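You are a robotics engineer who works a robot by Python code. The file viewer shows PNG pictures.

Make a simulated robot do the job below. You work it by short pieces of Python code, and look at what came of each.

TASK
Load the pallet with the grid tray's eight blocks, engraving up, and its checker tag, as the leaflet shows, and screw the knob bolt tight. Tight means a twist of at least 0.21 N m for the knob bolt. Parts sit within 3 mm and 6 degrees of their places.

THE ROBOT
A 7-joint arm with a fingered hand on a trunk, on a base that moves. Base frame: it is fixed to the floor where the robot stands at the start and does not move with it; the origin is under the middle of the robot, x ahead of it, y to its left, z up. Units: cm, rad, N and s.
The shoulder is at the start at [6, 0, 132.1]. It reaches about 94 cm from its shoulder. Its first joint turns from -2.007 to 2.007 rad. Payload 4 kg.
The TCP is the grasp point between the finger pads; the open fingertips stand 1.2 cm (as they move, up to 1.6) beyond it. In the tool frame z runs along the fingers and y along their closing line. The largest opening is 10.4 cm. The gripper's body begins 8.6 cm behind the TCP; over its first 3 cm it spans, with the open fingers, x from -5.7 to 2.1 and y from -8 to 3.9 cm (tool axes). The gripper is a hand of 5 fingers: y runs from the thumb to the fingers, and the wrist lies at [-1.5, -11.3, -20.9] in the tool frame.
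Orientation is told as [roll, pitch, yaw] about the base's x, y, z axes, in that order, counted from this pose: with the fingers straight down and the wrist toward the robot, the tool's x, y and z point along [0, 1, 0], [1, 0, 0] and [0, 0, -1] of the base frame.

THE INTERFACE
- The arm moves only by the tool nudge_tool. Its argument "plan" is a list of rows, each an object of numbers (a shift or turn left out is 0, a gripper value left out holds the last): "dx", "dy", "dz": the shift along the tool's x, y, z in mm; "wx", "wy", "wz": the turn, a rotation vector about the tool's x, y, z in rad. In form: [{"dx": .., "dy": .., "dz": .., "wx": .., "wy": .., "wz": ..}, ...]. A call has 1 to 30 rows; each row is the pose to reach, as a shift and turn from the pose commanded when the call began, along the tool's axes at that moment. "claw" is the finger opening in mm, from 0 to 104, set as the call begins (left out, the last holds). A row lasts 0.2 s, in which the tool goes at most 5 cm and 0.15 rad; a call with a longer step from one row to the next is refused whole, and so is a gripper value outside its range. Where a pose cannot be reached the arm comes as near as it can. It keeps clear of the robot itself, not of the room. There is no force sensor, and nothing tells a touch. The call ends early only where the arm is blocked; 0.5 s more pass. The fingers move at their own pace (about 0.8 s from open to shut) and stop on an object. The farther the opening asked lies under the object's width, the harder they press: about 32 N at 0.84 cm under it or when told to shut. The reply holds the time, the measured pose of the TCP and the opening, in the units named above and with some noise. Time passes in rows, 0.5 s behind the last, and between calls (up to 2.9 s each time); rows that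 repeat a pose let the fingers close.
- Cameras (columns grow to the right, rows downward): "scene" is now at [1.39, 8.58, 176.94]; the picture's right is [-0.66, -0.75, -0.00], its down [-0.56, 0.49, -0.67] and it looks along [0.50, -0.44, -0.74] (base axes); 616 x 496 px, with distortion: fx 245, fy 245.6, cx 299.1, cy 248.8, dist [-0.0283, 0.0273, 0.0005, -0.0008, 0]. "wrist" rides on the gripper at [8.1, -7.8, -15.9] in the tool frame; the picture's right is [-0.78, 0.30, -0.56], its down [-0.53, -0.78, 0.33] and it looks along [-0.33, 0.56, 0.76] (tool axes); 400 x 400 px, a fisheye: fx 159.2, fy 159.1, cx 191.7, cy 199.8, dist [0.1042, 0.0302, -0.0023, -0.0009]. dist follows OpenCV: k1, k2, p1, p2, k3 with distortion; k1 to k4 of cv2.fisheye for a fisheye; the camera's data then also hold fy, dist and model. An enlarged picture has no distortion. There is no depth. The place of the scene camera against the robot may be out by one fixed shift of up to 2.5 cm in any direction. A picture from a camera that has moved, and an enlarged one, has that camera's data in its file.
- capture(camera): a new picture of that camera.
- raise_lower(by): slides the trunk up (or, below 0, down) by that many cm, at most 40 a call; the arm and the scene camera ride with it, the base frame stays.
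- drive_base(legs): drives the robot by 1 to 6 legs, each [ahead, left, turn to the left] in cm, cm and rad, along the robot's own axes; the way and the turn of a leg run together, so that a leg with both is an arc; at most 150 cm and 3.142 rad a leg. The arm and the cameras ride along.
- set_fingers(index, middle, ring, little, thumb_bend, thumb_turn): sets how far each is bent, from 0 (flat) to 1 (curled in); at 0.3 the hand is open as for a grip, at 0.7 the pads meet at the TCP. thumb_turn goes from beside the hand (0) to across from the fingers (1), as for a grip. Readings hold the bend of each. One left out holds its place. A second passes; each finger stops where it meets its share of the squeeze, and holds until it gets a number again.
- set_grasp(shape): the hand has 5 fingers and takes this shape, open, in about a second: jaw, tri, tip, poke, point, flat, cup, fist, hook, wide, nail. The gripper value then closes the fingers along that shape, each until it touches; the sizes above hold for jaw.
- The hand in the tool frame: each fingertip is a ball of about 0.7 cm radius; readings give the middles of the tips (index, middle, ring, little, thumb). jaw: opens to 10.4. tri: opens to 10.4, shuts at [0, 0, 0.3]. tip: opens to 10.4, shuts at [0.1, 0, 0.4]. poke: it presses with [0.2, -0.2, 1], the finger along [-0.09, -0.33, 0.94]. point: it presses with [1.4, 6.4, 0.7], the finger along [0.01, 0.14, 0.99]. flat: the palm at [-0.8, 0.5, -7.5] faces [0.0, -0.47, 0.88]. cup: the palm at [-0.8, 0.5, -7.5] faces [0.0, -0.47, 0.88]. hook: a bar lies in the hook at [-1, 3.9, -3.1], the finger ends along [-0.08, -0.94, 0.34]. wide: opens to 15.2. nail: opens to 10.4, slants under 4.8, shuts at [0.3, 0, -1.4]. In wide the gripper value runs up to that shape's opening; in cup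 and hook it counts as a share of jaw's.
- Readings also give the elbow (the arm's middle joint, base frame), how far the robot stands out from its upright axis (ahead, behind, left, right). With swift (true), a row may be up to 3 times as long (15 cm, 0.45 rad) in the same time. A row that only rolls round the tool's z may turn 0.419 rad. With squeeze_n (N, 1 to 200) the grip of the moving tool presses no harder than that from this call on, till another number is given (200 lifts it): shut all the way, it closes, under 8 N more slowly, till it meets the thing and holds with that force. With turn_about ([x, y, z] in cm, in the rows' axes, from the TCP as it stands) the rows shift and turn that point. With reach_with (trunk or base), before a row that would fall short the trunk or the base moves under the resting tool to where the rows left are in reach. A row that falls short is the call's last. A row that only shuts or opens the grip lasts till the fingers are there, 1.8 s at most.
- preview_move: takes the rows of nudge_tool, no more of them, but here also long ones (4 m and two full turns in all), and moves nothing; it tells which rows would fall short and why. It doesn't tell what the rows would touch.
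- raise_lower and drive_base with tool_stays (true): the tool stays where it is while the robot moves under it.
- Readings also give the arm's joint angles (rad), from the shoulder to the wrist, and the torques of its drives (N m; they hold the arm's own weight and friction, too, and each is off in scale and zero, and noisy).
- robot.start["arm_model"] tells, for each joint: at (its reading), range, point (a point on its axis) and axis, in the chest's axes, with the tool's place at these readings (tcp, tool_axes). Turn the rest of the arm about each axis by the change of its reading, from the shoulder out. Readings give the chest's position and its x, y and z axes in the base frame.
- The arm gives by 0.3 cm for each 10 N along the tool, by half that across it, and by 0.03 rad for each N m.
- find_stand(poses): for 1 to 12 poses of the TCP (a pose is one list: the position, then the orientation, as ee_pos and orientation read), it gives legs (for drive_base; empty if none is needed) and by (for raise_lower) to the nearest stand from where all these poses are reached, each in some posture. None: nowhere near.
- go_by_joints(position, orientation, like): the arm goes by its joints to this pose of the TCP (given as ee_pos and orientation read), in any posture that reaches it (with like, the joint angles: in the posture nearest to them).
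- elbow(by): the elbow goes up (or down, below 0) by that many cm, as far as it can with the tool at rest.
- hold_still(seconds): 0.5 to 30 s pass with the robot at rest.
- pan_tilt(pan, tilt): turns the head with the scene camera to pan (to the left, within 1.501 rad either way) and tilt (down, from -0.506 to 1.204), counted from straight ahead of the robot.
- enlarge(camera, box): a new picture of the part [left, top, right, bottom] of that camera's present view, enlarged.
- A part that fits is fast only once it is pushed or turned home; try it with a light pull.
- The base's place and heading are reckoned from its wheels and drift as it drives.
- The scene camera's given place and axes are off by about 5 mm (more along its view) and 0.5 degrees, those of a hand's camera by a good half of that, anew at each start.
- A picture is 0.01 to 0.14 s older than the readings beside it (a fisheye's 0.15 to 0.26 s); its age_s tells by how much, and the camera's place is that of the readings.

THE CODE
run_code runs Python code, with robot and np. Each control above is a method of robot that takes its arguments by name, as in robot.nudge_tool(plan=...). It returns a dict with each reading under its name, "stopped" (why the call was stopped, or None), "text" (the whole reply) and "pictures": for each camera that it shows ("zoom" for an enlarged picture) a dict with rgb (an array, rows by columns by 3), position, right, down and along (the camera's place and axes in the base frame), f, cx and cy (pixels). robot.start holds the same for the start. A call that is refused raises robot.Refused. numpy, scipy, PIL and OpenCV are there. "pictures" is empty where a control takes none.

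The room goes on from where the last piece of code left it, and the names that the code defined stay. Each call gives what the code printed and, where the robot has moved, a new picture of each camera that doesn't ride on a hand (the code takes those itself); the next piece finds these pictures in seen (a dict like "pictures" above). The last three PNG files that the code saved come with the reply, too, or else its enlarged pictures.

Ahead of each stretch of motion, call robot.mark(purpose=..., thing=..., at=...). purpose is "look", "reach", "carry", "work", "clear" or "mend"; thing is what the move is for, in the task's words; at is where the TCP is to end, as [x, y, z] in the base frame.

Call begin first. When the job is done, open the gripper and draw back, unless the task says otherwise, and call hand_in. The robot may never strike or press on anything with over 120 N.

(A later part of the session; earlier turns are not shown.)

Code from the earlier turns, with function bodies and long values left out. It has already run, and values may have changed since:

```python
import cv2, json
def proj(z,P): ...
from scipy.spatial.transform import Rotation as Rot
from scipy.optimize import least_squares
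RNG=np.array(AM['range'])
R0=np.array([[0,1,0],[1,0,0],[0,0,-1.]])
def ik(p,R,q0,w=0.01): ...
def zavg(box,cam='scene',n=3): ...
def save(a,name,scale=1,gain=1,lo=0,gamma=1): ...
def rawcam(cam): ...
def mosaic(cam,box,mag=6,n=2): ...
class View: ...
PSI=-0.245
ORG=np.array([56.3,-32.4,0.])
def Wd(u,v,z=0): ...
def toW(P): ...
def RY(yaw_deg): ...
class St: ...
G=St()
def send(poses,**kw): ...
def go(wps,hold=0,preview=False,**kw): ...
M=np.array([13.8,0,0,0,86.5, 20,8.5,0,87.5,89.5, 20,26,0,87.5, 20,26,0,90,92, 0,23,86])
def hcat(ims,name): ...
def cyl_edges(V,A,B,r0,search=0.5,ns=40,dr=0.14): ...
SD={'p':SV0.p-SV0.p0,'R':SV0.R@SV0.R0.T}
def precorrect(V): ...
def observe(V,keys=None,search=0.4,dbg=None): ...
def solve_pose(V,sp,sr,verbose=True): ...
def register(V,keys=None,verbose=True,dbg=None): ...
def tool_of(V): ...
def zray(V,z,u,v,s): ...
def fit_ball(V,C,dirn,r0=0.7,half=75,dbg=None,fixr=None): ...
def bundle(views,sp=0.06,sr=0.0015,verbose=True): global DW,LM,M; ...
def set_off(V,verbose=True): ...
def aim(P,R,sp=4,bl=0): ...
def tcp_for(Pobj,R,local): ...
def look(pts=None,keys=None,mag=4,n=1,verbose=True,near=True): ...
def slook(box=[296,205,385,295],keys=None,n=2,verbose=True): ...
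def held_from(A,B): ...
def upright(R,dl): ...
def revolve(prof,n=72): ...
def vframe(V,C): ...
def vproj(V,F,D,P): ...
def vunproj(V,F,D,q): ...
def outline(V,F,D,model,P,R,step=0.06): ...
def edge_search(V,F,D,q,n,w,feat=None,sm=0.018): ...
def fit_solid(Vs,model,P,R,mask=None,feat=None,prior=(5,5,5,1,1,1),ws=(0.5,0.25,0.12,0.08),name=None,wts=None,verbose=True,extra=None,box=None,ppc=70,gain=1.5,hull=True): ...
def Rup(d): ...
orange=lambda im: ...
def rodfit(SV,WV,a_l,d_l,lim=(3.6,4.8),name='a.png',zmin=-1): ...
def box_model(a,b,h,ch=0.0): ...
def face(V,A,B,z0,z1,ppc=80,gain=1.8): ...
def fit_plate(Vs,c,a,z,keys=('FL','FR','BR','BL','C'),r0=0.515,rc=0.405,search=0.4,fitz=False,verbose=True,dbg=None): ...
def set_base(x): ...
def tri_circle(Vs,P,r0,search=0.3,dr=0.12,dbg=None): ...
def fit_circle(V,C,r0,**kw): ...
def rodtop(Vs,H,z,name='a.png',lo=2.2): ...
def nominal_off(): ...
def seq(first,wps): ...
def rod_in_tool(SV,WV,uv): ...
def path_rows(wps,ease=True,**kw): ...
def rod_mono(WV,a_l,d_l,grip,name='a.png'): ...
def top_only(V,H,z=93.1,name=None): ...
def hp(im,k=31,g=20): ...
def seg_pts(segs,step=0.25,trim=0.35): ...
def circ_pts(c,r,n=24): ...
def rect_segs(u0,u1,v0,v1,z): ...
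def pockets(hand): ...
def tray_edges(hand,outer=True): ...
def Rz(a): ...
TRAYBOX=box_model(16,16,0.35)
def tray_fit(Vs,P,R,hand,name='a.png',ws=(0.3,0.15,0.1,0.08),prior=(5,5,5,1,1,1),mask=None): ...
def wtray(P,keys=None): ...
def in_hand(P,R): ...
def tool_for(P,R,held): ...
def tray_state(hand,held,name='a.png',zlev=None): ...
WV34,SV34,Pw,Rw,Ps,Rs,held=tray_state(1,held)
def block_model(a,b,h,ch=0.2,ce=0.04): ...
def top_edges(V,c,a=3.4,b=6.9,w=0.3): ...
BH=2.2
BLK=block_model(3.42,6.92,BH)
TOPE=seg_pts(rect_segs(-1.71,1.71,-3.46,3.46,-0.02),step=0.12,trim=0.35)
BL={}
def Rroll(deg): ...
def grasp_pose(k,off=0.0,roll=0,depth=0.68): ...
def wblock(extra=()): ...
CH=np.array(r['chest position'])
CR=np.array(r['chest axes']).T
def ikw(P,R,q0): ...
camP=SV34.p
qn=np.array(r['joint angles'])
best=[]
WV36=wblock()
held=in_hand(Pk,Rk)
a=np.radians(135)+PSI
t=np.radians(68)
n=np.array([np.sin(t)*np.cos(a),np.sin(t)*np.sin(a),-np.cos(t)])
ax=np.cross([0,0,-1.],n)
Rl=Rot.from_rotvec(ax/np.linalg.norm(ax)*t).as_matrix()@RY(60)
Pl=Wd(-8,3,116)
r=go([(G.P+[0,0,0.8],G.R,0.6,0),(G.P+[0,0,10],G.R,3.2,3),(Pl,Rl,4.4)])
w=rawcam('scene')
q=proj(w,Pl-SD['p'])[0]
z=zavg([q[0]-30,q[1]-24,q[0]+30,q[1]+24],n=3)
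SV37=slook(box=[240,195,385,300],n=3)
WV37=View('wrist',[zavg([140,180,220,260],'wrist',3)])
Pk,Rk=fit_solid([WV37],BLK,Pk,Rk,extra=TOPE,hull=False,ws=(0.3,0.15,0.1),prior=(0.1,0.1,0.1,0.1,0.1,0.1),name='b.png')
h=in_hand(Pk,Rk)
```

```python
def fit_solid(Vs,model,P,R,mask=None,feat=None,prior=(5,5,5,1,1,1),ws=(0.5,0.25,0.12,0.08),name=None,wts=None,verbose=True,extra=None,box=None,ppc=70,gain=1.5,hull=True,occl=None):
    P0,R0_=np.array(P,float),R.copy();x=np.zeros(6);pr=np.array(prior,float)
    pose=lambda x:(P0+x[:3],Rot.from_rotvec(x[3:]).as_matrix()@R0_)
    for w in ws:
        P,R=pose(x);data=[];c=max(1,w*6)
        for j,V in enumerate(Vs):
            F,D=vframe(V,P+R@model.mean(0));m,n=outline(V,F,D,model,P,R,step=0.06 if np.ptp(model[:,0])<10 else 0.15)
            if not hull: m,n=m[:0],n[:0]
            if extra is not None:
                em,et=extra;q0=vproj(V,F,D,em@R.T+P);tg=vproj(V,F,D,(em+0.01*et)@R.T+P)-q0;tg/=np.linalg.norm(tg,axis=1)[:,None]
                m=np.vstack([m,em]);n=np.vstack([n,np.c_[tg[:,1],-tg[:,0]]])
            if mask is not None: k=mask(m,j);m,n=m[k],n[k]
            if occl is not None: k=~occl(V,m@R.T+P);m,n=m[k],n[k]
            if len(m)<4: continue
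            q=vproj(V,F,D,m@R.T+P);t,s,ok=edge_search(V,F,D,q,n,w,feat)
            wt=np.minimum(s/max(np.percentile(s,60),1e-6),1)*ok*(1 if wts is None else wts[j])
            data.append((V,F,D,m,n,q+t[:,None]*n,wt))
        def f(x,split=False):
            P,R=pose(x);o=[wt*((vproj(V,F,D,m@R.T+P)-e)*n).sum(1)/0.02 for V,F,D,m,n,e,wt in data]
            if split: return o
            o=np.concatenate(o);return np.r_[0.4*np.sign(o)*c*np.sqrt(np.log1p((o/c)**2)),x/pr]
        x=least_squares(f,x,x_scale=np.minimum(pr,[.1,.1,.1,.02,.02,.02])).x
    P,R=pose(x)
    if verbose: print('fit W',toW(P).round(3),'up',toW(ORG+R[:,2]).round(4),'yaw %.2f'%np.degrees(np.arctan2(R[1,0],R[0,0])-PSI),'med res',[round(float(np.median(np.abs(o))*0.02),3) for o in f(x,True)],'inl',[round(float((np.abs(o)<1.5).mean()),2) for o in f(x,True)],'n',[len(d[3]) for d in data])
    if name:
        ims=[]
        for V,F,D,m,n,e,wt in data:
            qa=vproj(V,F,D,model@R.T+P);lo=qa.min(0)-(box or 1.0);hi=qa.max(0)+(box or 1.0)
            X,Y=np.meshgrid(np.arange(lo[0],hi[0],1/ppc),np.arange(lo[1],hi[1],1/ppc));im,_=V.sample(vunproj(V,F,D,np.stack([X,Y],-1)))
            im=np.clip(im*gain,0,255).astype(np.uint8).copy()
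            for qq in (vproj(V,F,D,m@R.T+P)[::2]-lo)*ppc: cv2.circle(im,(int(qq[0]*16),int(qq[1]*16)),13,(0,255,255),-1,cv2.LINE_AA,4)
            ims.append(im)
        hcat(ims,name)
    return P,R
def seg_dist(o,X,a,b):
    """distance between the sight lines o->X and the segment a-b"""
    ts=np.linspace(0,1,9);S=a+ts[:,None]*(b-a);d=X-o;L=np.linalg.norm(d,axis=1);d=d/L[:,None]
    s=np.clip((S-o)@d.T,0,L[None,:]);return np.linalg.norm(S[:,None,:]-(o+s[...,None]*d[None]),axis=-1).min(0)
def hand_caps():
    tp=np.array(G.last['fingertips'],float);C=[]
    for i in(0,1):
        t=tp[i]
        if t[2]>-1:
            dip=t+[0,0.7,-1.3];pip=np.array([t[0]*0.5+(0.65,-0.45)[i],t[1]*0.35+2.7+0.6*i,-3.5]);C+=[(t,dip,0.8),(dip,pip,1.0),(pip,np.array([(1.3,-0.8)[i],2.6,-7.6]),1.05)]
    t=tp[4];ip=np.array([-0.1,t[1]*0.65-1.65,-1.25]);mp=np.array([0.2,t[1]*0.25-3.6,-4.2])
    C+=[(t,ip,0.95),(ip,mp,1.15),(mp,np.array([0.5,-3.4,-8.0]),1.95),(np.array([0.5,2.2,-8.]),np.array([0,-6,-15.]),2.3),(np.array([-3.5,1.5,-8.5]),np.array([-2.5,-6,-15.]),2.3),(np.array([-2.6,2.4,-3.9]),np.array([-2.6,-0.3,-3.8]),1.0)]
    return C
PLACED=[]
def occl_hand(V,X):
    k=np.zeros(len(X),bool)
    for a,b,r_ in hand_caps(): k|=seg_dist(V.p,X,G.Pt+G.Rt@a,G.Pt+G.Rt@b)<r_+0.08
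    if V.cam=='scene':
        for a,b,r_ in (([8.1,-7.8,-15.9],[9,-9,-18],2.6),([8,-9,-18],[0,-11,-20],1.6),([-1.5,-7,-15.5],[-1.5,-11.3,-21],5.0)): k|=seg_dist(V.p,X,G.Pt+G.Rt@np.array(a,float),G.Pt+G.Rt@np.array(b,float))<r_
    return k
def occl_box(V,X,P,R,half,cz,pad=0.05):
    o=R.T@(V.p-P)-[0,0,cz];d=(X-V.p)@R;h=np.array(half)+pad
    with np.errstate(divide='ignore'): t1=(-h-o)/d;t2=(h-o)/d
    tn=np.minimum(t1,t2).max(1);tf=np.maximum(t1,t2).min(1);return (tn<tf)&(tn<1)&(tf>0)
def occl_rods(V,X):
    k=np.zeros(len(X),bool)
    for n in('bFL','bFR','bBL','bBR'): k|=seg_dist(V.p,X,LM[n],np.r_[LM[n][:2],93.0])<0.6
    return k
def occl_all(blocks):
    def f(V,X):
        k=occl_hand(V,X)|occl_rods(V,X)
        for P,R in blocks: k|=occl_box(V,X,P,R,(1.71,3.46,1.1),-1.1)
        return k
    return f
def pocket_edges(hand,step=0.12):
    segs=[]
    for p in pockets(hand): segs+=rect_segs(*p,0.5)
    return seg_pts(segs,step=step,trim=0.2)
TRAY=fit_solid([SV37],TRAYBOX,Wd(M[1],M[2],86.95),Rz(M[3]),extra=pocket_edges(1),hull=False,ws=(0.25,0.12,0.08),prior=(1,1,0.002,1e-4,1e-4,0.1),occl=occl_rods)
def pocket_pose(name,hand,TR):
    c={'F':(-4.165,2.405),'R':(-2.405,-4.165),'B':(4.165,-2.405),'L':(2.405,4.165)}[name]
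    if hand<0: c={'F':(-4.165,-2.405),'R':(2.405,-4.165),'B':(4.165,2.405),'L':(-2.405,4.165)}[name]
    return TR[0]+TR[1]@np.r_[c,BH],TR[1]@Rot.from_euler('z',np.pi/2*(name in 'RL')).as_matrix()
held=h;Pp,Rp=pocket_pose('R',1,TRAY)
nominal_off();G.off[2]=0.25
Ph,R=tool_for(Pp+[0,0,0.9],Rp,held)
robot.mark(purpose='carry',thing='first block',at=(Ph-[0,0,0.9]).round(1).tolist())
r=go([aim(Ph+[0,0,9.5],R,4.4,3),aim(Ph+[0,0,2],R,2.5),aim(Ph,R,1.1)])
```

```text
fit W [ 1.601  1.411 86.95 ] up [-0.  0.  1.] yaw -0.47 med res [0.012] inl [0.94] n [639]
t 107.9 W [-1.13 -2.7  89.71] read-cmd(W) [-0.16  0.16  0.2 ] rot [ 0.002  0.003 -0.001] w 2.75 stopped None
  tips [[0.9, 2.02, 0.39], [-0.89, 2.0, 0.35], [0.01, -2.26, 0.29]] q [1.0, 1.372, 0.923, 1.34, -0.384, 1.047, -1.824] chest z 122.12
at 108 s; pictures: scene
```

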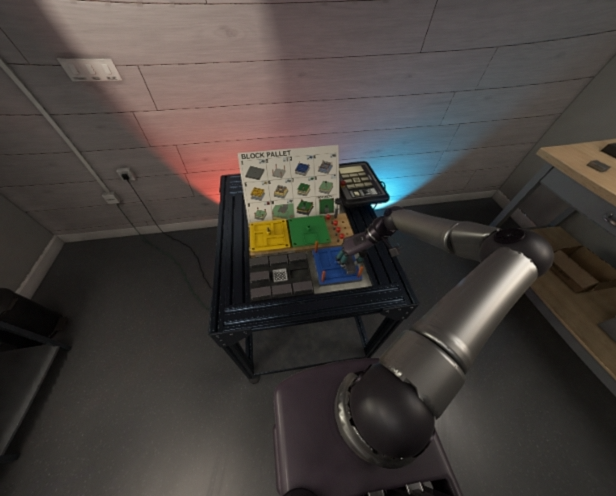

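```python
def tray_view(TR,hand,blocks,extra_pts=()):
    """hand-camera view, placed by the tray's own edges"""
    w=rawcam('wrist');pts=[TR[0]+TR[1]@np.array([i*8,j*8,0.]) for i in(-1,0,1) for j in(-1,0,1)]
    q=proj(w,np.array(pts));q=q[np.hypot(q[:,0]-191.7,q[:,1]-199.8)<190]
    T=mosaic('wrist',[q[:,0].min()-5,q[:,1].min()-5,q[:,0].max()+5,q[:,1].max()+5],4.5,1)+[zavg([140,185,220,265],'wrist',2)]
    V=View('wrist',T);V.raw=w;precorrect(V);set_off(V,False)
    P1,R1=fit_solid([V],TRAYBOX,*TR,extra=tray_e[hand],hull=False,ws=(0.35,0.2,0.1,0.07),prior=(0.15,0.15,0.15,0.003,0.003,0.003),occl=occl_all(blocks),name='b.png',ppc=32,box=0.3)
    dR=TR[1]@R1.T;V.p=TR[0]+dR@(V.p-P1);V.R=dR@V.R;set_off(V)
    return V
def mk_edges(hand):
    P,T=pocket_edges(hand);p,t=seg_pts(rect_segs(-8,8,-8,8,0),step=0.25,trim=0.6);return np.vstack([P,p]),np.vstack([T,t])
tray_e={1:pocket_edges(1),-1:pocket_edges(-1)}
def block_fit(Vs,held,prior=(0.08,0.08,0.08,0.05,0.05,0.03),name='a.png',others=(),ws=(0.3,0.15,0.1,0.06)):
    def oc(V,X):
        k=occl_hand(V,X)|occl_rods(V,X)
        for P,R in others: k|=occl_box(V,X,P,R,(1.71,3.46,1.1),-1.1)
        return k
    return fit_solid(Vs,BLK,G.Pt+G.Rt@held[0],G.Rt@held[1],extra=TOPE,ws=ws,prior=prior,occl=oc,name=name,box=1.2,ppc=75)
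def block_err(Pk,Rk,Pp,Rp):
    e=TRAY[1].T@(Pk-Rk[:,2]*BH-(Pp-[0,0,BH]));rv=TRAY[1].T@Rot.from_matrix(Rk@Rp.T).as_rotvec()
    print(' bottom - pocket floor (u,v,z)',e.round(3),'rot',rv.round(4));return e,rv
WV38=tray_view(TRAY,1,[(Pp+[0,0,0.9],Rp)]);SV38=slook(box=[240,195,385,300])
Pk,Rk=block_fit([WV38],held,name=None);block_err(Pk,Rk,Pp,Rp)
Pk,Rk=block_fit([WV38,SV38],held);block_err(Pk,Rk,Pp,Rp);print(in_hand(Pk,Rk)[0],held[0])
```

```text
fit W [ 1.559  1.294 86.787] up [-0.0009  0.0013  1.    ] yaw -0.32 med res [0.006] inl [1.0] n [163]
tool W [-1.182 -2.503 89.974] off W [-0.212  0.364  0.461] rot off [0.0017 0.0032 0.0002]
scene reg [ 0.0251 -0.018  -0.0276  0.0001  0.0001  0.    ] {'gBL': 0.005, 'gBR': 0.005, 'gFL': 0.009, 'gFR': 0.008, 'ghub': 0.013, 'tag': 0.003, 'yBL': 0.006, 'yBR': 0.009, 'yFL': 0.012, 'yFR': 0.012}
fit W [-1.005 -2.648 90.269] up [ 0.0195 -0.0259  0.9995] yaw 89.00 med res [0.006] inl [0.99] n [200]
 bottom - pocket floor (u,v,z) [-0.211  0.141  1.12 ] rot [ 0.0257  0.0198 -0.009 ]
fit W [-1.041 -2.652 90.265] up [-0.0036 -0.0198  0.9998] yaw 88.62 med res [0.007, 0.014] inl [0.98, 0.96] n [201, 235]
 bottom - pocket floor (u,v,z) [-0.196  0.124  1.115] rot [ 0.0199 -0.0032 -0.016 ]
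[-0.14095964 -0.13830371 -0.29605707] [-0.21179325 -0.07463148 -0.29039766]
at 108 s; pictures: b.png, a.png
```

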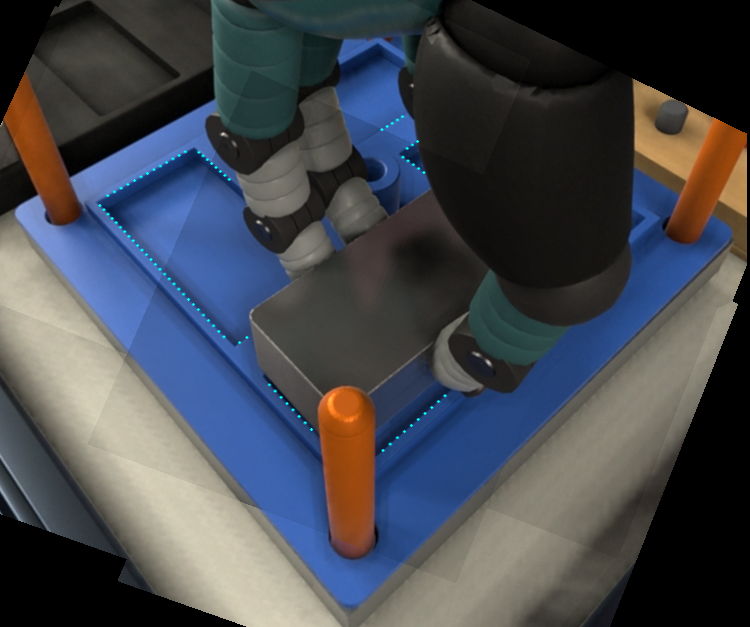

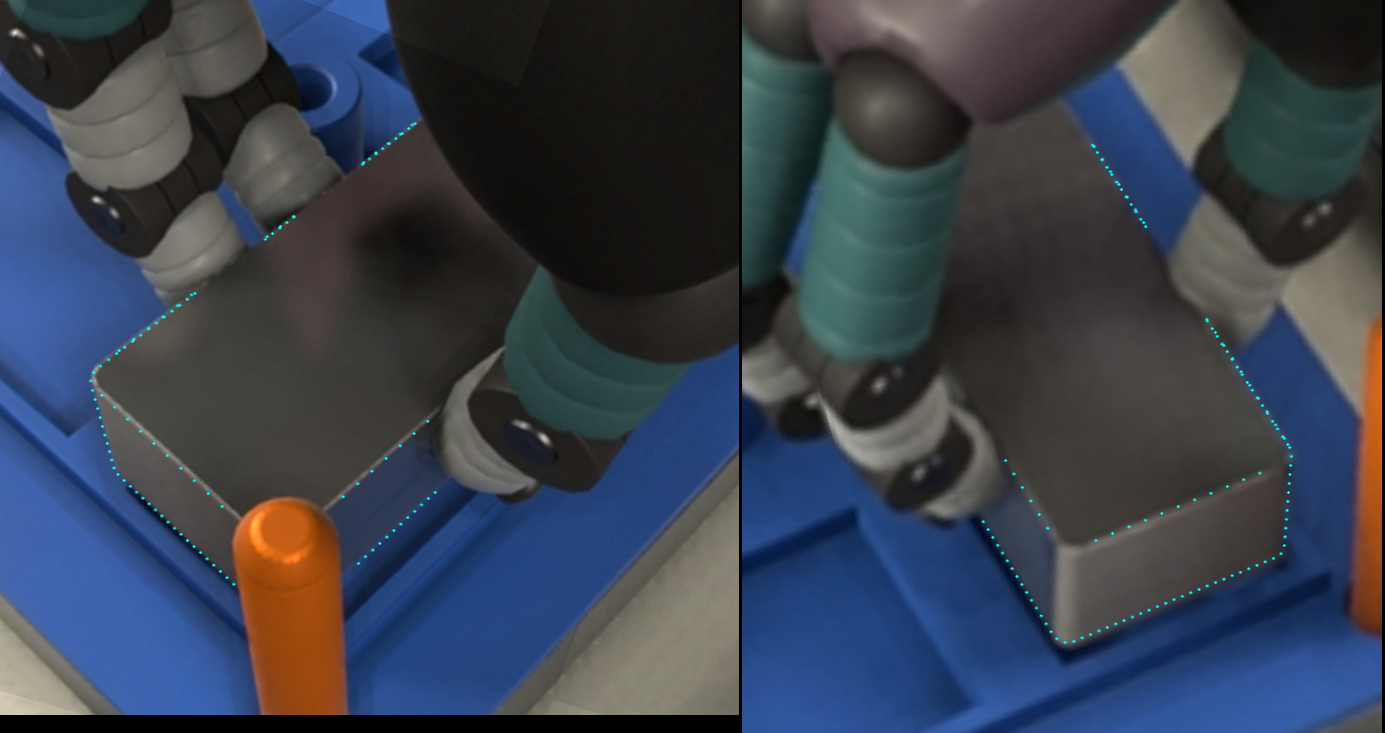

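```python
held=in_hand(Pk,Rk)
G.off[2]-=0.1
Ph,R=tool_for(Pp+[0,0,0.72],Rp,held)
r=go([aim(Ph,R,0.5)])
WV39=tray_view(TRAY,1,[(Pp+[0,0,0.7],Rp)]);SV39=slook(box=[240,195,385,300],verbose=False)
Pk,Rk=block_fit([WV39],held,name=None);block_err(Pk,Rk,Pp,Rp)
Pk,Rk=block_fit([WV39,SV39],held);e,rv=block_err(Pk,Rk,Pp,Rp);print(in_hand(Pk,Rk)[0],held[0])
```

```text
t 108.8 W [-0.91 -2.72 89.38] read-cmd(W) [-0.14  0.24  0.16] rot [ 0.005  0.001 -0.005] w 2.75 stopped None
  tips [[0.9, 2.02, 0.39], [-0.89, 2.0, 0.35], [0.01, -2.26, 0.29]] q [0.984, 1.372, 0.915, 1.33, -0.394, 1.047, -1.82] chest z 122.12
fit W [ 1.699  1.267 86.872] up [-0.0012  0.001   1.    ] yaw -0.43 med res [0.005] inl [0.99] n [142]
tool W [-1.017 -2.558 89.485] off W [-0.248  0.399  0.269] rot off [ 0.0047  0.0044 -0.0052]
fit W [-0.849 -2.713 89.83 ] up [ 0.0218 -0.0057  0.9997] yaw 89.69 med res [0.004] inl [0.99] n [199]
 bottom - pocket floor (u,v,z) [-0.059  0.033  0.68 ] rot [0.0055 0.0219 0.0028]
fit W [-0.851 -2.724 89.829] up [ 0.02   -0.0093  0.9998] yaw 89.23 med res [0.007, 0.01] inl [1.0, 0.97] n [203, 236]
 bottom - pocket floor (u,v,z) [-0.057  0.03   0.679] rot [ 0.0091  0.0201 -0.0052]
[-0.16331377 -0.16123062 -0.34752305] [-0.14095964 -0.13830371 -0.29605707]
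at 109 s; pictures: scene, b.png, a.png
```

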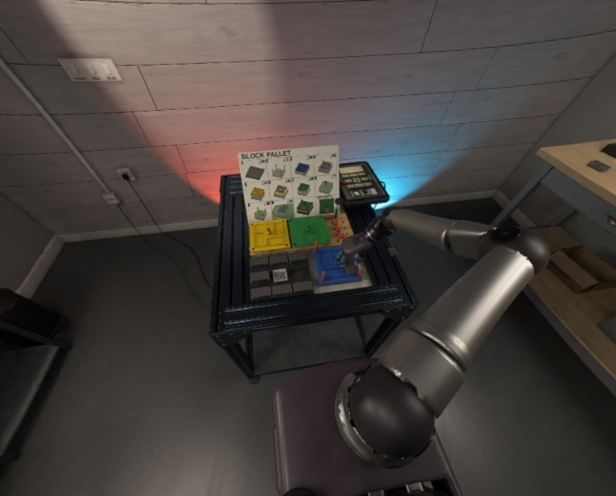

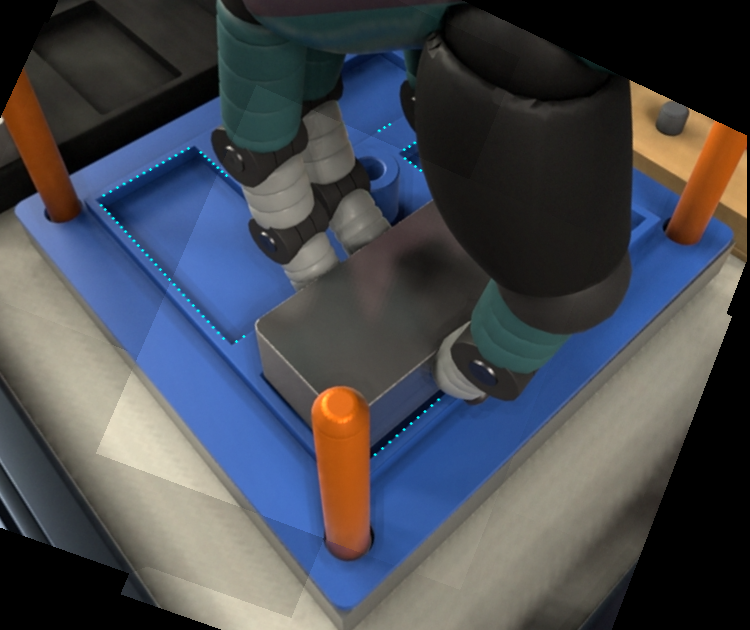

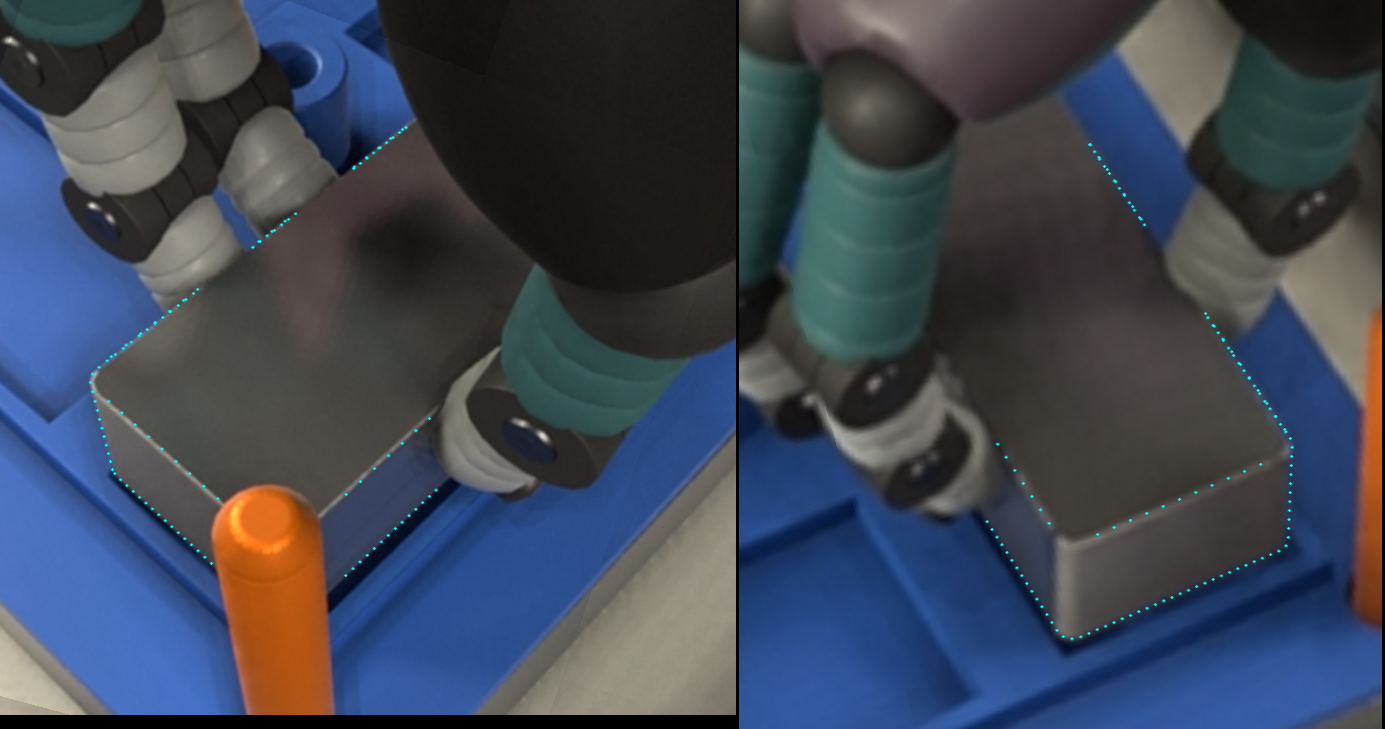

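```python
held=in_hand(Pk,Rk)
dP=TRAY[1]@np.array([-e[0]*0.8,-e[1]*0.7,0])
r=go([(G.P+dP+[0,0,-0.1],G.R,0.2,0),(G.P+dP+[0,0,-e[2]+0.03],G.R,0.3)])
WV40=tray_view(TRAY,1,[(Pp,Rp)]);SV40=slook(box=[240,195,385,300],verbose=False)
def block_fit(Vs,held,prior=(0.08,0.08,0.08,0.05,0.05,0.03),name='a.png',others=(),ws=(0.3,0.15,0.1,0.06),sunk=False):
    def oc(V,X):
        k=occl_hand(V,X)|occl_rods(V,X)
        for P,R in others: k|=occl_box(V,X,P,R,(1.71,3.46,1.1),-1.1)
        return k
    return fit_solid(Vs,BLK,G.Pt+G.Rt@held[0],G.Rt@held[1],extra=TOPE,ws=ws,prior=prior,occl=oc,name=name,box=1.2,ppc=60,mask=(lambda m,j:m[:,2]>-1.5) if sunk else None)
Pk,Rk=block_fit([WV40,SV40],held,sunk=True);e,rv=block_err(Pk,Rk,Pp,Rp);print(r['joint torques'])
```

```text
t 110.1 W [-0.84 -2.84 88.75] read-cmd(W) [-0.11  0.14  0.18] rot [ 0.005  0.001 -0.003] w 2.72 stopped None
  tips [[0.9, 2.02, 0.39], [-0.89, 2.0, 0.35], [0.01, -2.26, 0.29]] q [0.979, 1.386, 0.909, 1.318, -0.398, 1.047, -1.827] chest z 122.12
fit W [ 1.567  1.234 87.023] up [ 0.0006 -0.0008  1.    ] yaw -0.31 med res [0.006] inl [0.99] n [165]
tool W [-0.88  -2.659 88.819] off W [-0.156  0.32   0.252] rot off [ 0.0041  0.0028 -0.0051]
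fit W [-0.724 -2.84  89.23 ] up [ 0.0011 -0.0065  1.    ] yaw 89.49 med res [0.005, 0.008] inl [0.98, 0.97] n [139, 143]
 bottom - pocket floor (u,v,z) [ 0.112 -0.091  0.08 ] rot [ 0.0065  0.0012 -0.0007]
[-0.21, -19.49, 5.56, -3.7, 0.32, 0.37, 0.11]
at 110 s; pictures: scene, b.png, a.png
```

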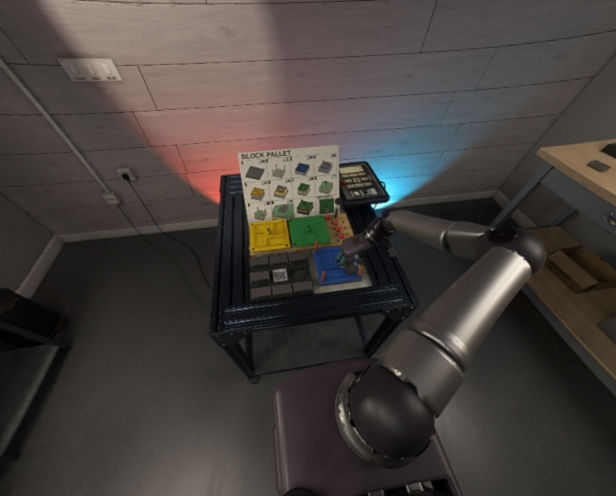

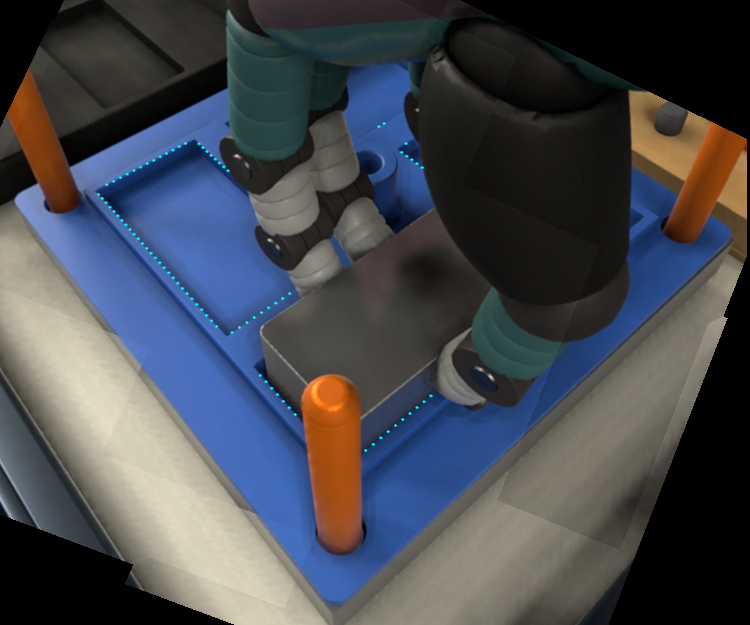

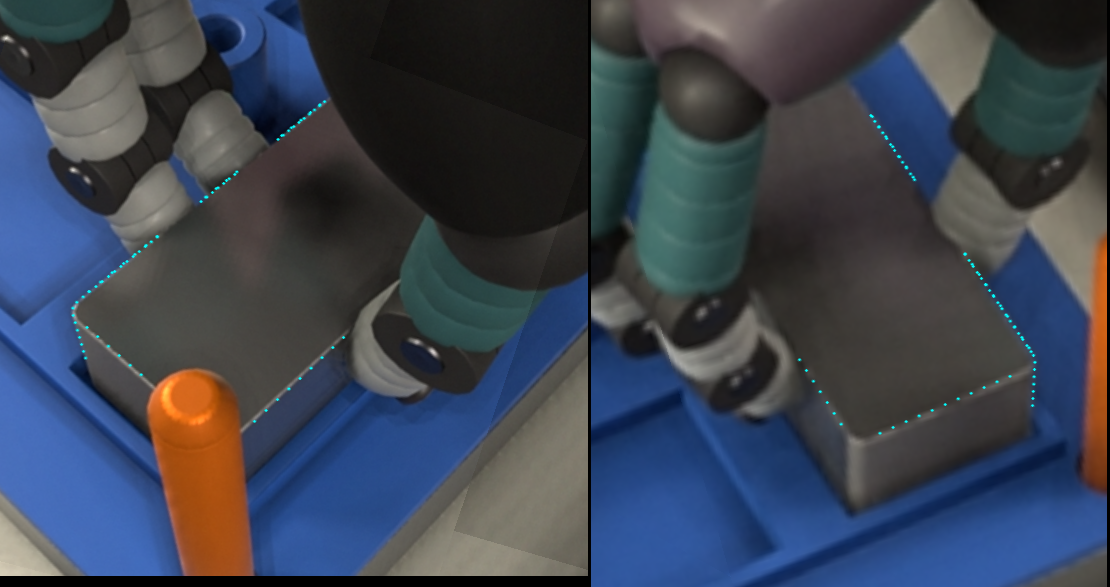

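```python
PLACED=[(Pp,Rp)]
ZSAFE=95.6
def reach_block(k,label,off=0.0,roll=0,depth=0.62,claw=43,z0=ZSAFE):
    nominal_off();G.off=Wd(-0.15,0.3,0.26)-ORG;G.roff=Rot.from_rotvec([0.004,0.002,0.001]).as_matrix()
    Pg,R=grasp_pose(k,off,roll,depth)
    robot.mark(purpose='reach',thing=label,at=Pg.round(1).tolist())
    first=[(G.P+[0,0,0.02],G.R),(G.P+[0,0,0.08],G.R)]
    up=G.P.copy();up[2]=z0
    hi=Pg.copy();hi[2]=z0
    r=send(seq(first,[(up,G.R,2.8,1.6),aim(hi,R,4.4,2.5),aim(Pg+[0,0,2.2],R,2.5),aim(Pg,R,1.1)]),claw=claw)
    WV=wblock()
    Pk,Rk=fit_solid([WV],BLK,*BL[k],extra=TOPE,hull=False,ws=(0.3,0.15,0.1),prior=(1,1,0.003,1e-4,1e-4,0.1),name='a.png',box=2,ppc=45,occl=occl_hand)
    h=in_hand(Pk,Rk);want=R.T@(BL[k][0]-Pg);print('block top in tool',h[0].round(3),'wanted',want.round(3));return h,want
def grip_block(k):
    r=send([(G.P,G.R)],claw=0,squeeze_n=16)
    WV=wblock()
    Pk,Rk=fit_solid([WV],BLK,*BL[k],extra=TOPE,hull=False,ws=(0.3,0.15,0.1),prior=(1,1,0.02,0.02,0.02,0.1),occl=occl_hand)
    h=in_hand(Pk,Rk);print('held',h[0].round(3));return h
h,want=reach_block('fr','second block',depth=0.58)
```

```text
t 116.4 W [-6.31 15.76 87.23] read-cmd(W) [-0.07  0.15  0.16] rot [-0.002  0.002  0.004] w 4.34 stopped None
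  tips [[0.9, 2.92, 0.37], [-0.91, 2.88, 0.39], [0.08, -3.0, 0.27]] q [0.297, 1.014, 0.464, 2.155, 0.449, -0.707, -0.632] chest z 122.13
wrist reg [-0.1204  0.137  -0.0016  0.0004 -0.     -0.0005] {'gFL': 0.016, 'tag': 0.01, 'yFL': 0.01, 'yFR': 0.008}
tool W [-6.52  15.957 87.33 ] off W [-0.284  0.35   0.255] rot off [-0.0007  0.0063  0.0035]
fit W [-6.413 15.865 87.565] up [-0. -0.  1.] yaw 0.11 med res [0.001] inl [0.99] n [100]
block top in tool [-0.093  0.106 -0.234] wanted [-0.   -0.03 -0.23]
at 116 s; pictures: scene, a.png
```

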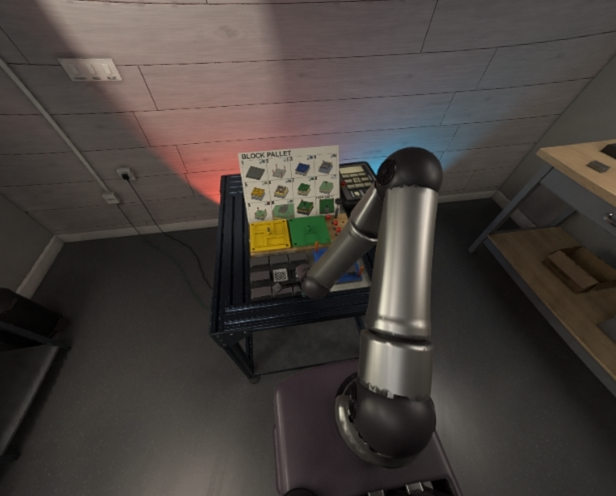

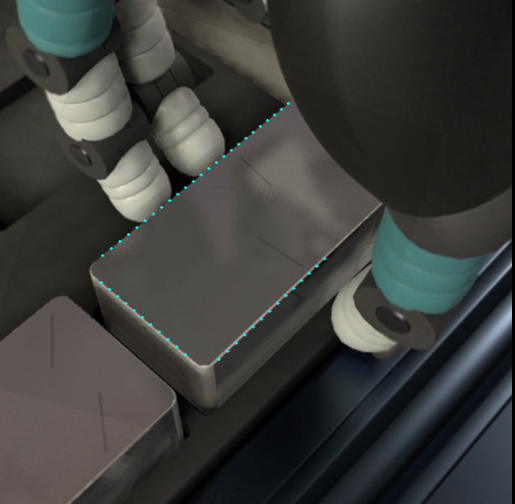

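```python
def carry_block(held,name,hand,label,z0=96.2,hover=0.85):
    global Pp,Rp
    Pp,Rp=pocket_pose(name,hand,TRAY)
    G.off=Wd(-0.17,0.28,0.27)-ORG;G.roff=Rot.from_rotvec([0.004,0.002,0.0]).as_matrix()
    Ph,R=tool_for(Pp+[0,0,hover],Rp,held)
    robot.mark(purpose='carry',thing=label,at=(Ph-[0,0,hover]).round(1).tolist())
    up=G.P.copy();up[2]=z0;hi=Ph.copy();hi[2]=z0+0.25
    r=go([(G.P+[0,0,0.8],G.R,0.7,0),(up,G.R,3.0,1.6),aim(hi,R,4.4,1.6),aim(Ph+[0,0,1.8],R,2.4),aim(Ph,R,1.0)])
    return measure_block(held,name,hand,hover)
def measure_block(held,name,hand,dz,sunk=False):
    WV=tray_view(TRAY,hand,PLACED+[(Pp+[0,0,dz],Rp)]);Vs=[WV]
    if name in 'RL':
        SV=slook(box=[240,195,385,300],verbose=False)
        if len(SV.obs)>=4: Vs.append(SV)
    Pk,Rk=block_fit(Vs,held,others=PLACED,sunk=sunk);e,rv=block_err(Pk,Rk,Pp,Rp);h=in_hand(Pk,Rk);print(' held',h[0].round(3))
    return h,e,rv
def line_up(held,name,hand,z=0.7):
    Ph,R=tool_for(Pp+[0,0,z],Rp,held);go([aim(Ph,R,0.5)])
    return measure_block(held,name,hand,z)
def sink(held,e,name,hand,g=0.6):
    dP=TRAY[1]@np.array([-e[0]*g,-e[1]*g,0])
    r=go([(G.P+dP+[0,0,-0.1],G.R,0.2,0),(G.P+dP+[0,0,-e[2]+0.04],G.R,0.3)])
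    return measure_block(held,name,hand,0,sunk=True)
held=grip_block('fr')
held,e,rv=carry_block(held,'F',1,'second block')
```

```text
t 117.9 W [-6.35 15.76 87.24] read-cmd(W) [-0.12  0.15  0.17] rot [-0.002  0.002  0.004] w 2.81 stopped None
  tips [[0.88, 2.08, 0.34], [-0.94, 2.08, 0.47], [0.08, -2.26, 0.3]] q [0.297, 1.014, 0.466, 2.157, 0.449, -0.707, -0.63] chest z 122.13
wrist reg [-0.1244  0.1007 -0.0117  0.0004  0.0003 -0.0008] {'gFL': 0.018, 'tag': 0.009, 'yFL': 0.004, 'yFR': 0.01}
tool W [-6.562 15.911 87.326] off W [-0.326  0.305  0.251] rot off [-0.0004  0.0065  0.0032]
fit W [-6.579 15.873 87.565] up [-0.0009 -0.0012  1.    ] yaw -0.13 med res [0.001] inl [1.0] n [71]
held [-0.04  -0.018 -0.239]
t 120.9 W [-2.4   3.75 89.72] read-cmd(W) [-0.04  0.14  0.23] rot [ 0.004 -0.002 -0.003] w 2.81 stopped None
  tips [[0.88, 2.08, 0.34], [-0.94, 2.08, 0.47], [0.08, -2.26, 0.3]] q [0.63, 0.939, 0.466, 2.054, 0.258, -0.419, -0.73] chest z 122.17
fit W [ 1.697  1.424 86.864] up [ 0.0019 -0.0003  1.    ] yaw -0.24 med res [0.005] inl [1.0] n [171]
tool W [-2.549  3.837 89.939] off W [-0.192  0.229  0.448] rot off [ 0.0031 -0.0018 -0.0048]
fit W [-2.587  3.816 90.207] up [ 0.     -0.0017  1.    ] yaw -0.18 med res [0.004] inl [1.0] n [204]
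 bottom - pocket floor (u,v,z) [-0.043 -0.031  1.057] rot [0.0017 0.     0.005 ]
 held [-0.023 -0.038 -0.268]
at 121 s; pictures: scene, b.png, a.png
```

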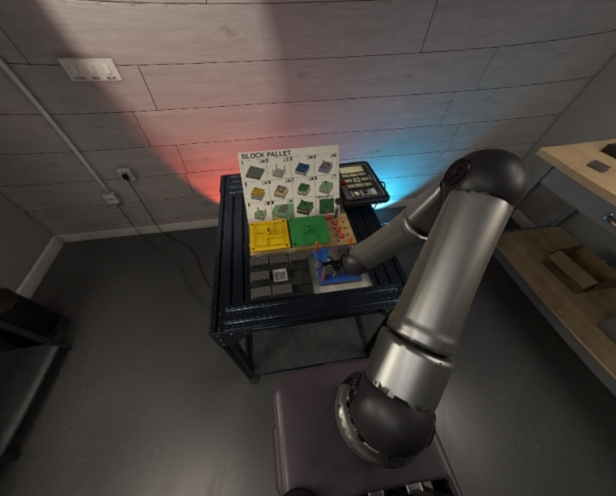

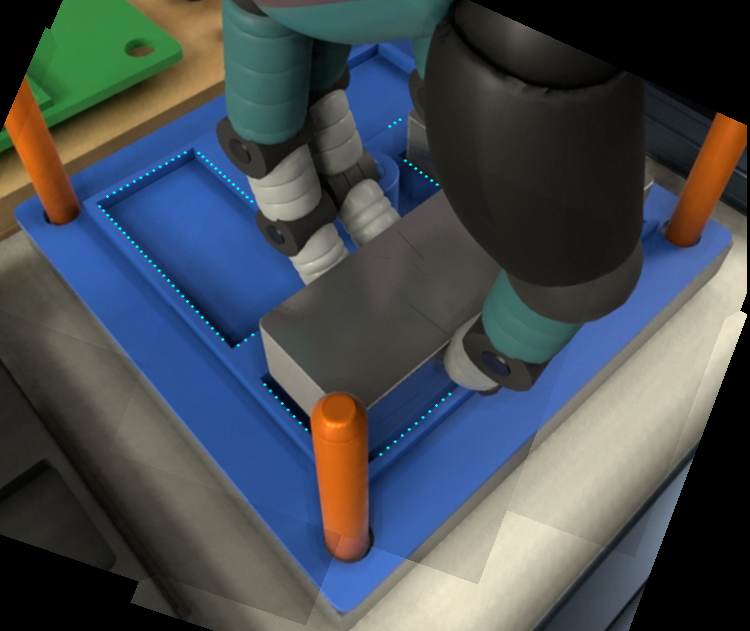

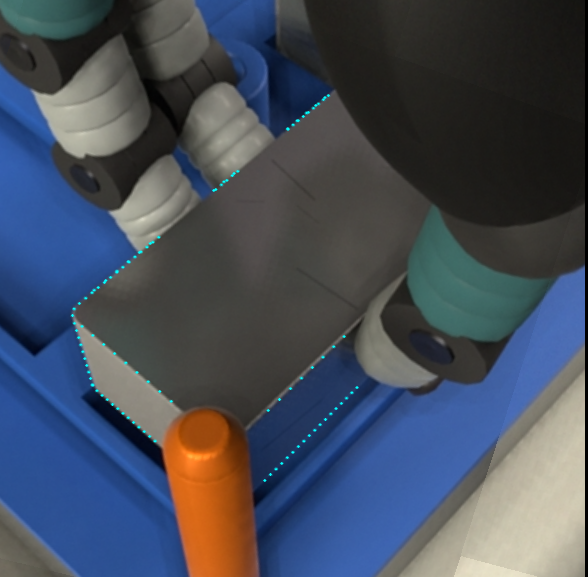

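```python
held,e,rv=sink(held,e-[0,0,0.1],'F',1,g=0.4)
```

```text
t 122.2 W [-2.31  3.78 88.85] read-cmd(W) [0.03 0.16 0.28] rot [ 0.004 -0.002 -0.003] w 2.81 stopped None
  tips [[0.88, 2.08, 0.34], [-0.94, 2.08, 0.47], [0.08, -2.26, 0.3]] q [0.635, 0.977, 0.469, 2.042, 0.251, -0.442, -0.744] chest z 122.23
fit W [ 1.673  1.304 86.9  ] up [ 0.0017 -0.0002  1.    ] yaw -0.34 med res [0.006] inl [0.98] n [121]
tool W [-2.525  3.861 88.889] off W [-0.185  0.24   0.315] rot off [ 0.0042 -0.0039 -0.0015]
fit W [-2.564  3.832 89.162] up [-0.0069  0.0064  1.    ] yaw 0.03 med res [0.003] inl [1.0] n [130]
 bottom - pocket floor (u,v,z) [-0.005 -0.032  0.012] rot [-0.0064 -0.0069  0.0088]
 held [-0.03  -0.039 -0.274]
at 122 s; pictures: scene, b.png, a.png
```

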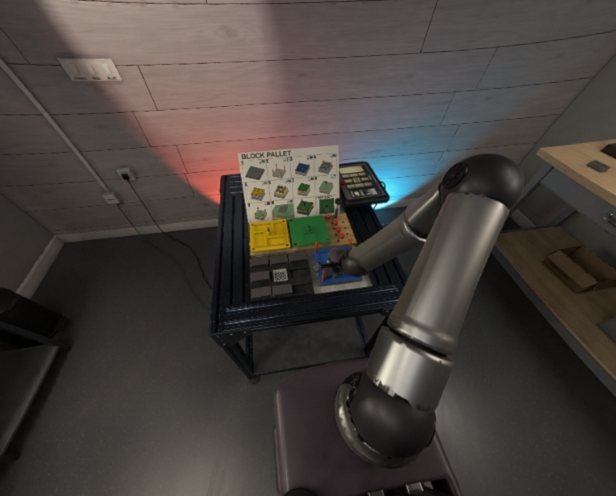

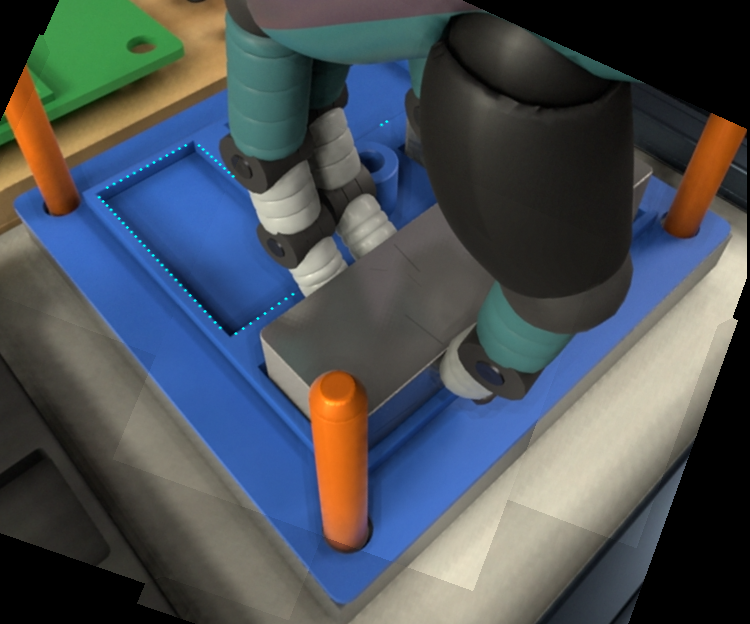

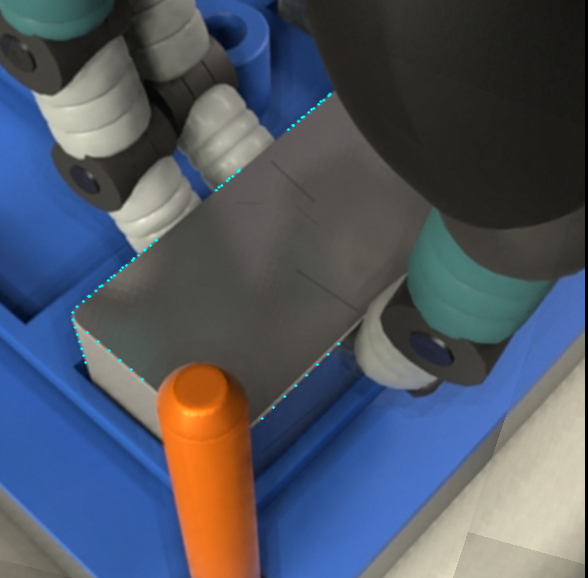

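```python
PLACED.append((Pp,Rp))
h,want=reach_block('br','third block',off=0.45,roll=-10,depth=0.62)
```

```text
t 126.2 W [ 7.18 16.36 87.37] read-cmd(W) [-0.02  0.3   0.37] rot [ 0.002 -0.005  0.005] w 4.26 stopped None
  tips [[0.89, 2.78, 0.38], [-0.86, 2.84, 0.37], [0.04, -2.98, 0.22]] q [-0.145, 1.026, 0.068, 1.705, 0.908, -0.368, -0.876] chest z 122.2
wrist reg [ 0.0234  0.074   0.0091  0.     -0.0002  0.0004] {'gBL': 0.008, 'yBL': 0.022, 'yFL': 0.019, 'yFR': 0.037}
tool W [ 7.084 16.472 87.346] off W [-0.112  0.415  0.349] rot off [ 0.0041 -0.0039  0.0053]
fit W [ 7.012 15.741 87.532] up [-0. -0.  1.] yaw 0.27 med res [0.002] inl [1.0] n [89]
block top in tool [-0.752 -0.076 -0.058] wanted [-0.551 -0.03  -0.182]
at 126 s; pictures: scene, a.png
```

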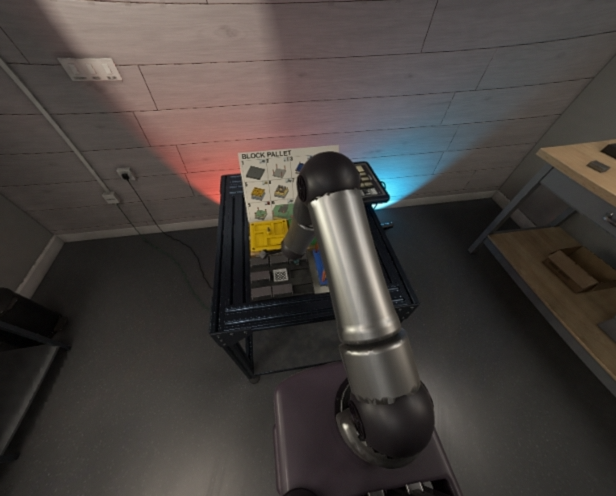

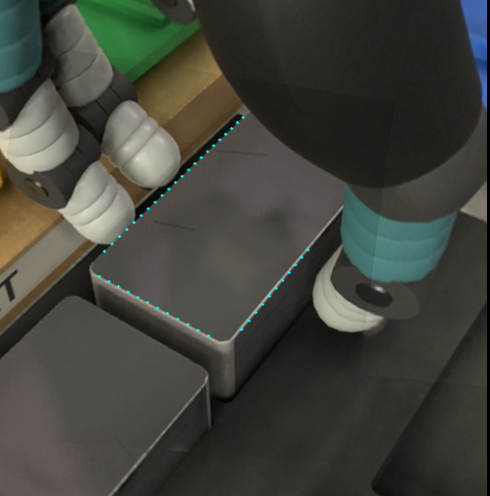

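```python
def grip_block(k,shift=None):
    rows=[(G.P,G.R)] if shift is None else [(G.P+shift,G.R)]*2
    r=send(rows,claw=0,squeeze_n=16)
    WV=wblock()
    Pk,Rk=fit_solid([WV],BLK,*BL[k],extra=TOPE,hull=False,ws=(0.3,0.15,0.1),prior=(1,1,0.02,0.02,0.02,0.1),occl=occl_hand)
    h=in_hand(Pk,Rk);print('held',h[0].round(3));return h
held=grip_block('br',Wd(0,-0.1,-0.08)-ORG)
held,e,rv=carry_block(held,'L',1,'third block')
z=zavg([300,205,385,290],n=2);save(z['rgb'],'c.png',1.6,gain=1.8)
```

```text
t 127.2 W [ 7.42 16.21 87.37] read-cmd(W) [0.22 0.26 0.45] rot [ 0.002 -0.012  0.002] w 3.02 stopped None
  tips [[0.91, 2.14, 0.55], [-0.88, 1.97, 0.44], [-0.03, -2.68, 0.33]] q [-0.14, 1.028, 0.073, 1.703, 0.899, -0.375, -0.869] chest z 122.2
wrist reg [-0.0171  0.0102 -0.0774  0.0003  0.001   0.0001] {'gBL': 0.002, 'yBL': 0.007, 'yFL': 0.014, 'yFR': 0.015}
tool W [ 7.266 16.388 87.389] off W [0.07  0.431 0.473] rot off [ 0.0024 -0.0095  0.0019]
fit W [ 7.035 15.771 87.532] up [-0.0025 -0.0014  1.    ] yaw -0.15 med res [0.001] inl [1.0] n [73]
held [-0.632 -0.232 -0.037]
t 132.2 W [ 3.37  5.66 89.87] read-cmd(W) [-0.23  0.15  0.28] rot [ 0.003 -0.001  0.001] w 2.54 stopped None
  tips [[0.8, 1.77, 0.42], [-0.9, 1.76, 0.32], [-0.04, -2.5, 0.27]] q [0.822, 1.269, 0.801, 1.457, -0.152, 0.724, -1.96] chest z 122.06
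fit W [ 1.577  1.243 86.862] up [0.0026 0.0005 1.    ] yaw -0.32 med res [0.01] inl [0.95] n [262]
tool W [ 3.388  5.678 89.813] off W [-0.207  0.167  0.227] rot off [-0.0003 -0.0029 -0.0032]
fit W [ 3.966  5.402 89.797] up [ 0.032  -0.0247  0.9992] yaw 90.35 med res [0.007, 0.011] inl [0.98, 0.98] n [218, 197]
 bottom - pocket floor (u,v,z) [-0.144 -0.101  0.649] rot [0.0247 0.032  0.0148]
 held [-0.567 -0.273  0.117]
at 132 s; pictures: scene, b.png, a.png, c.png
```

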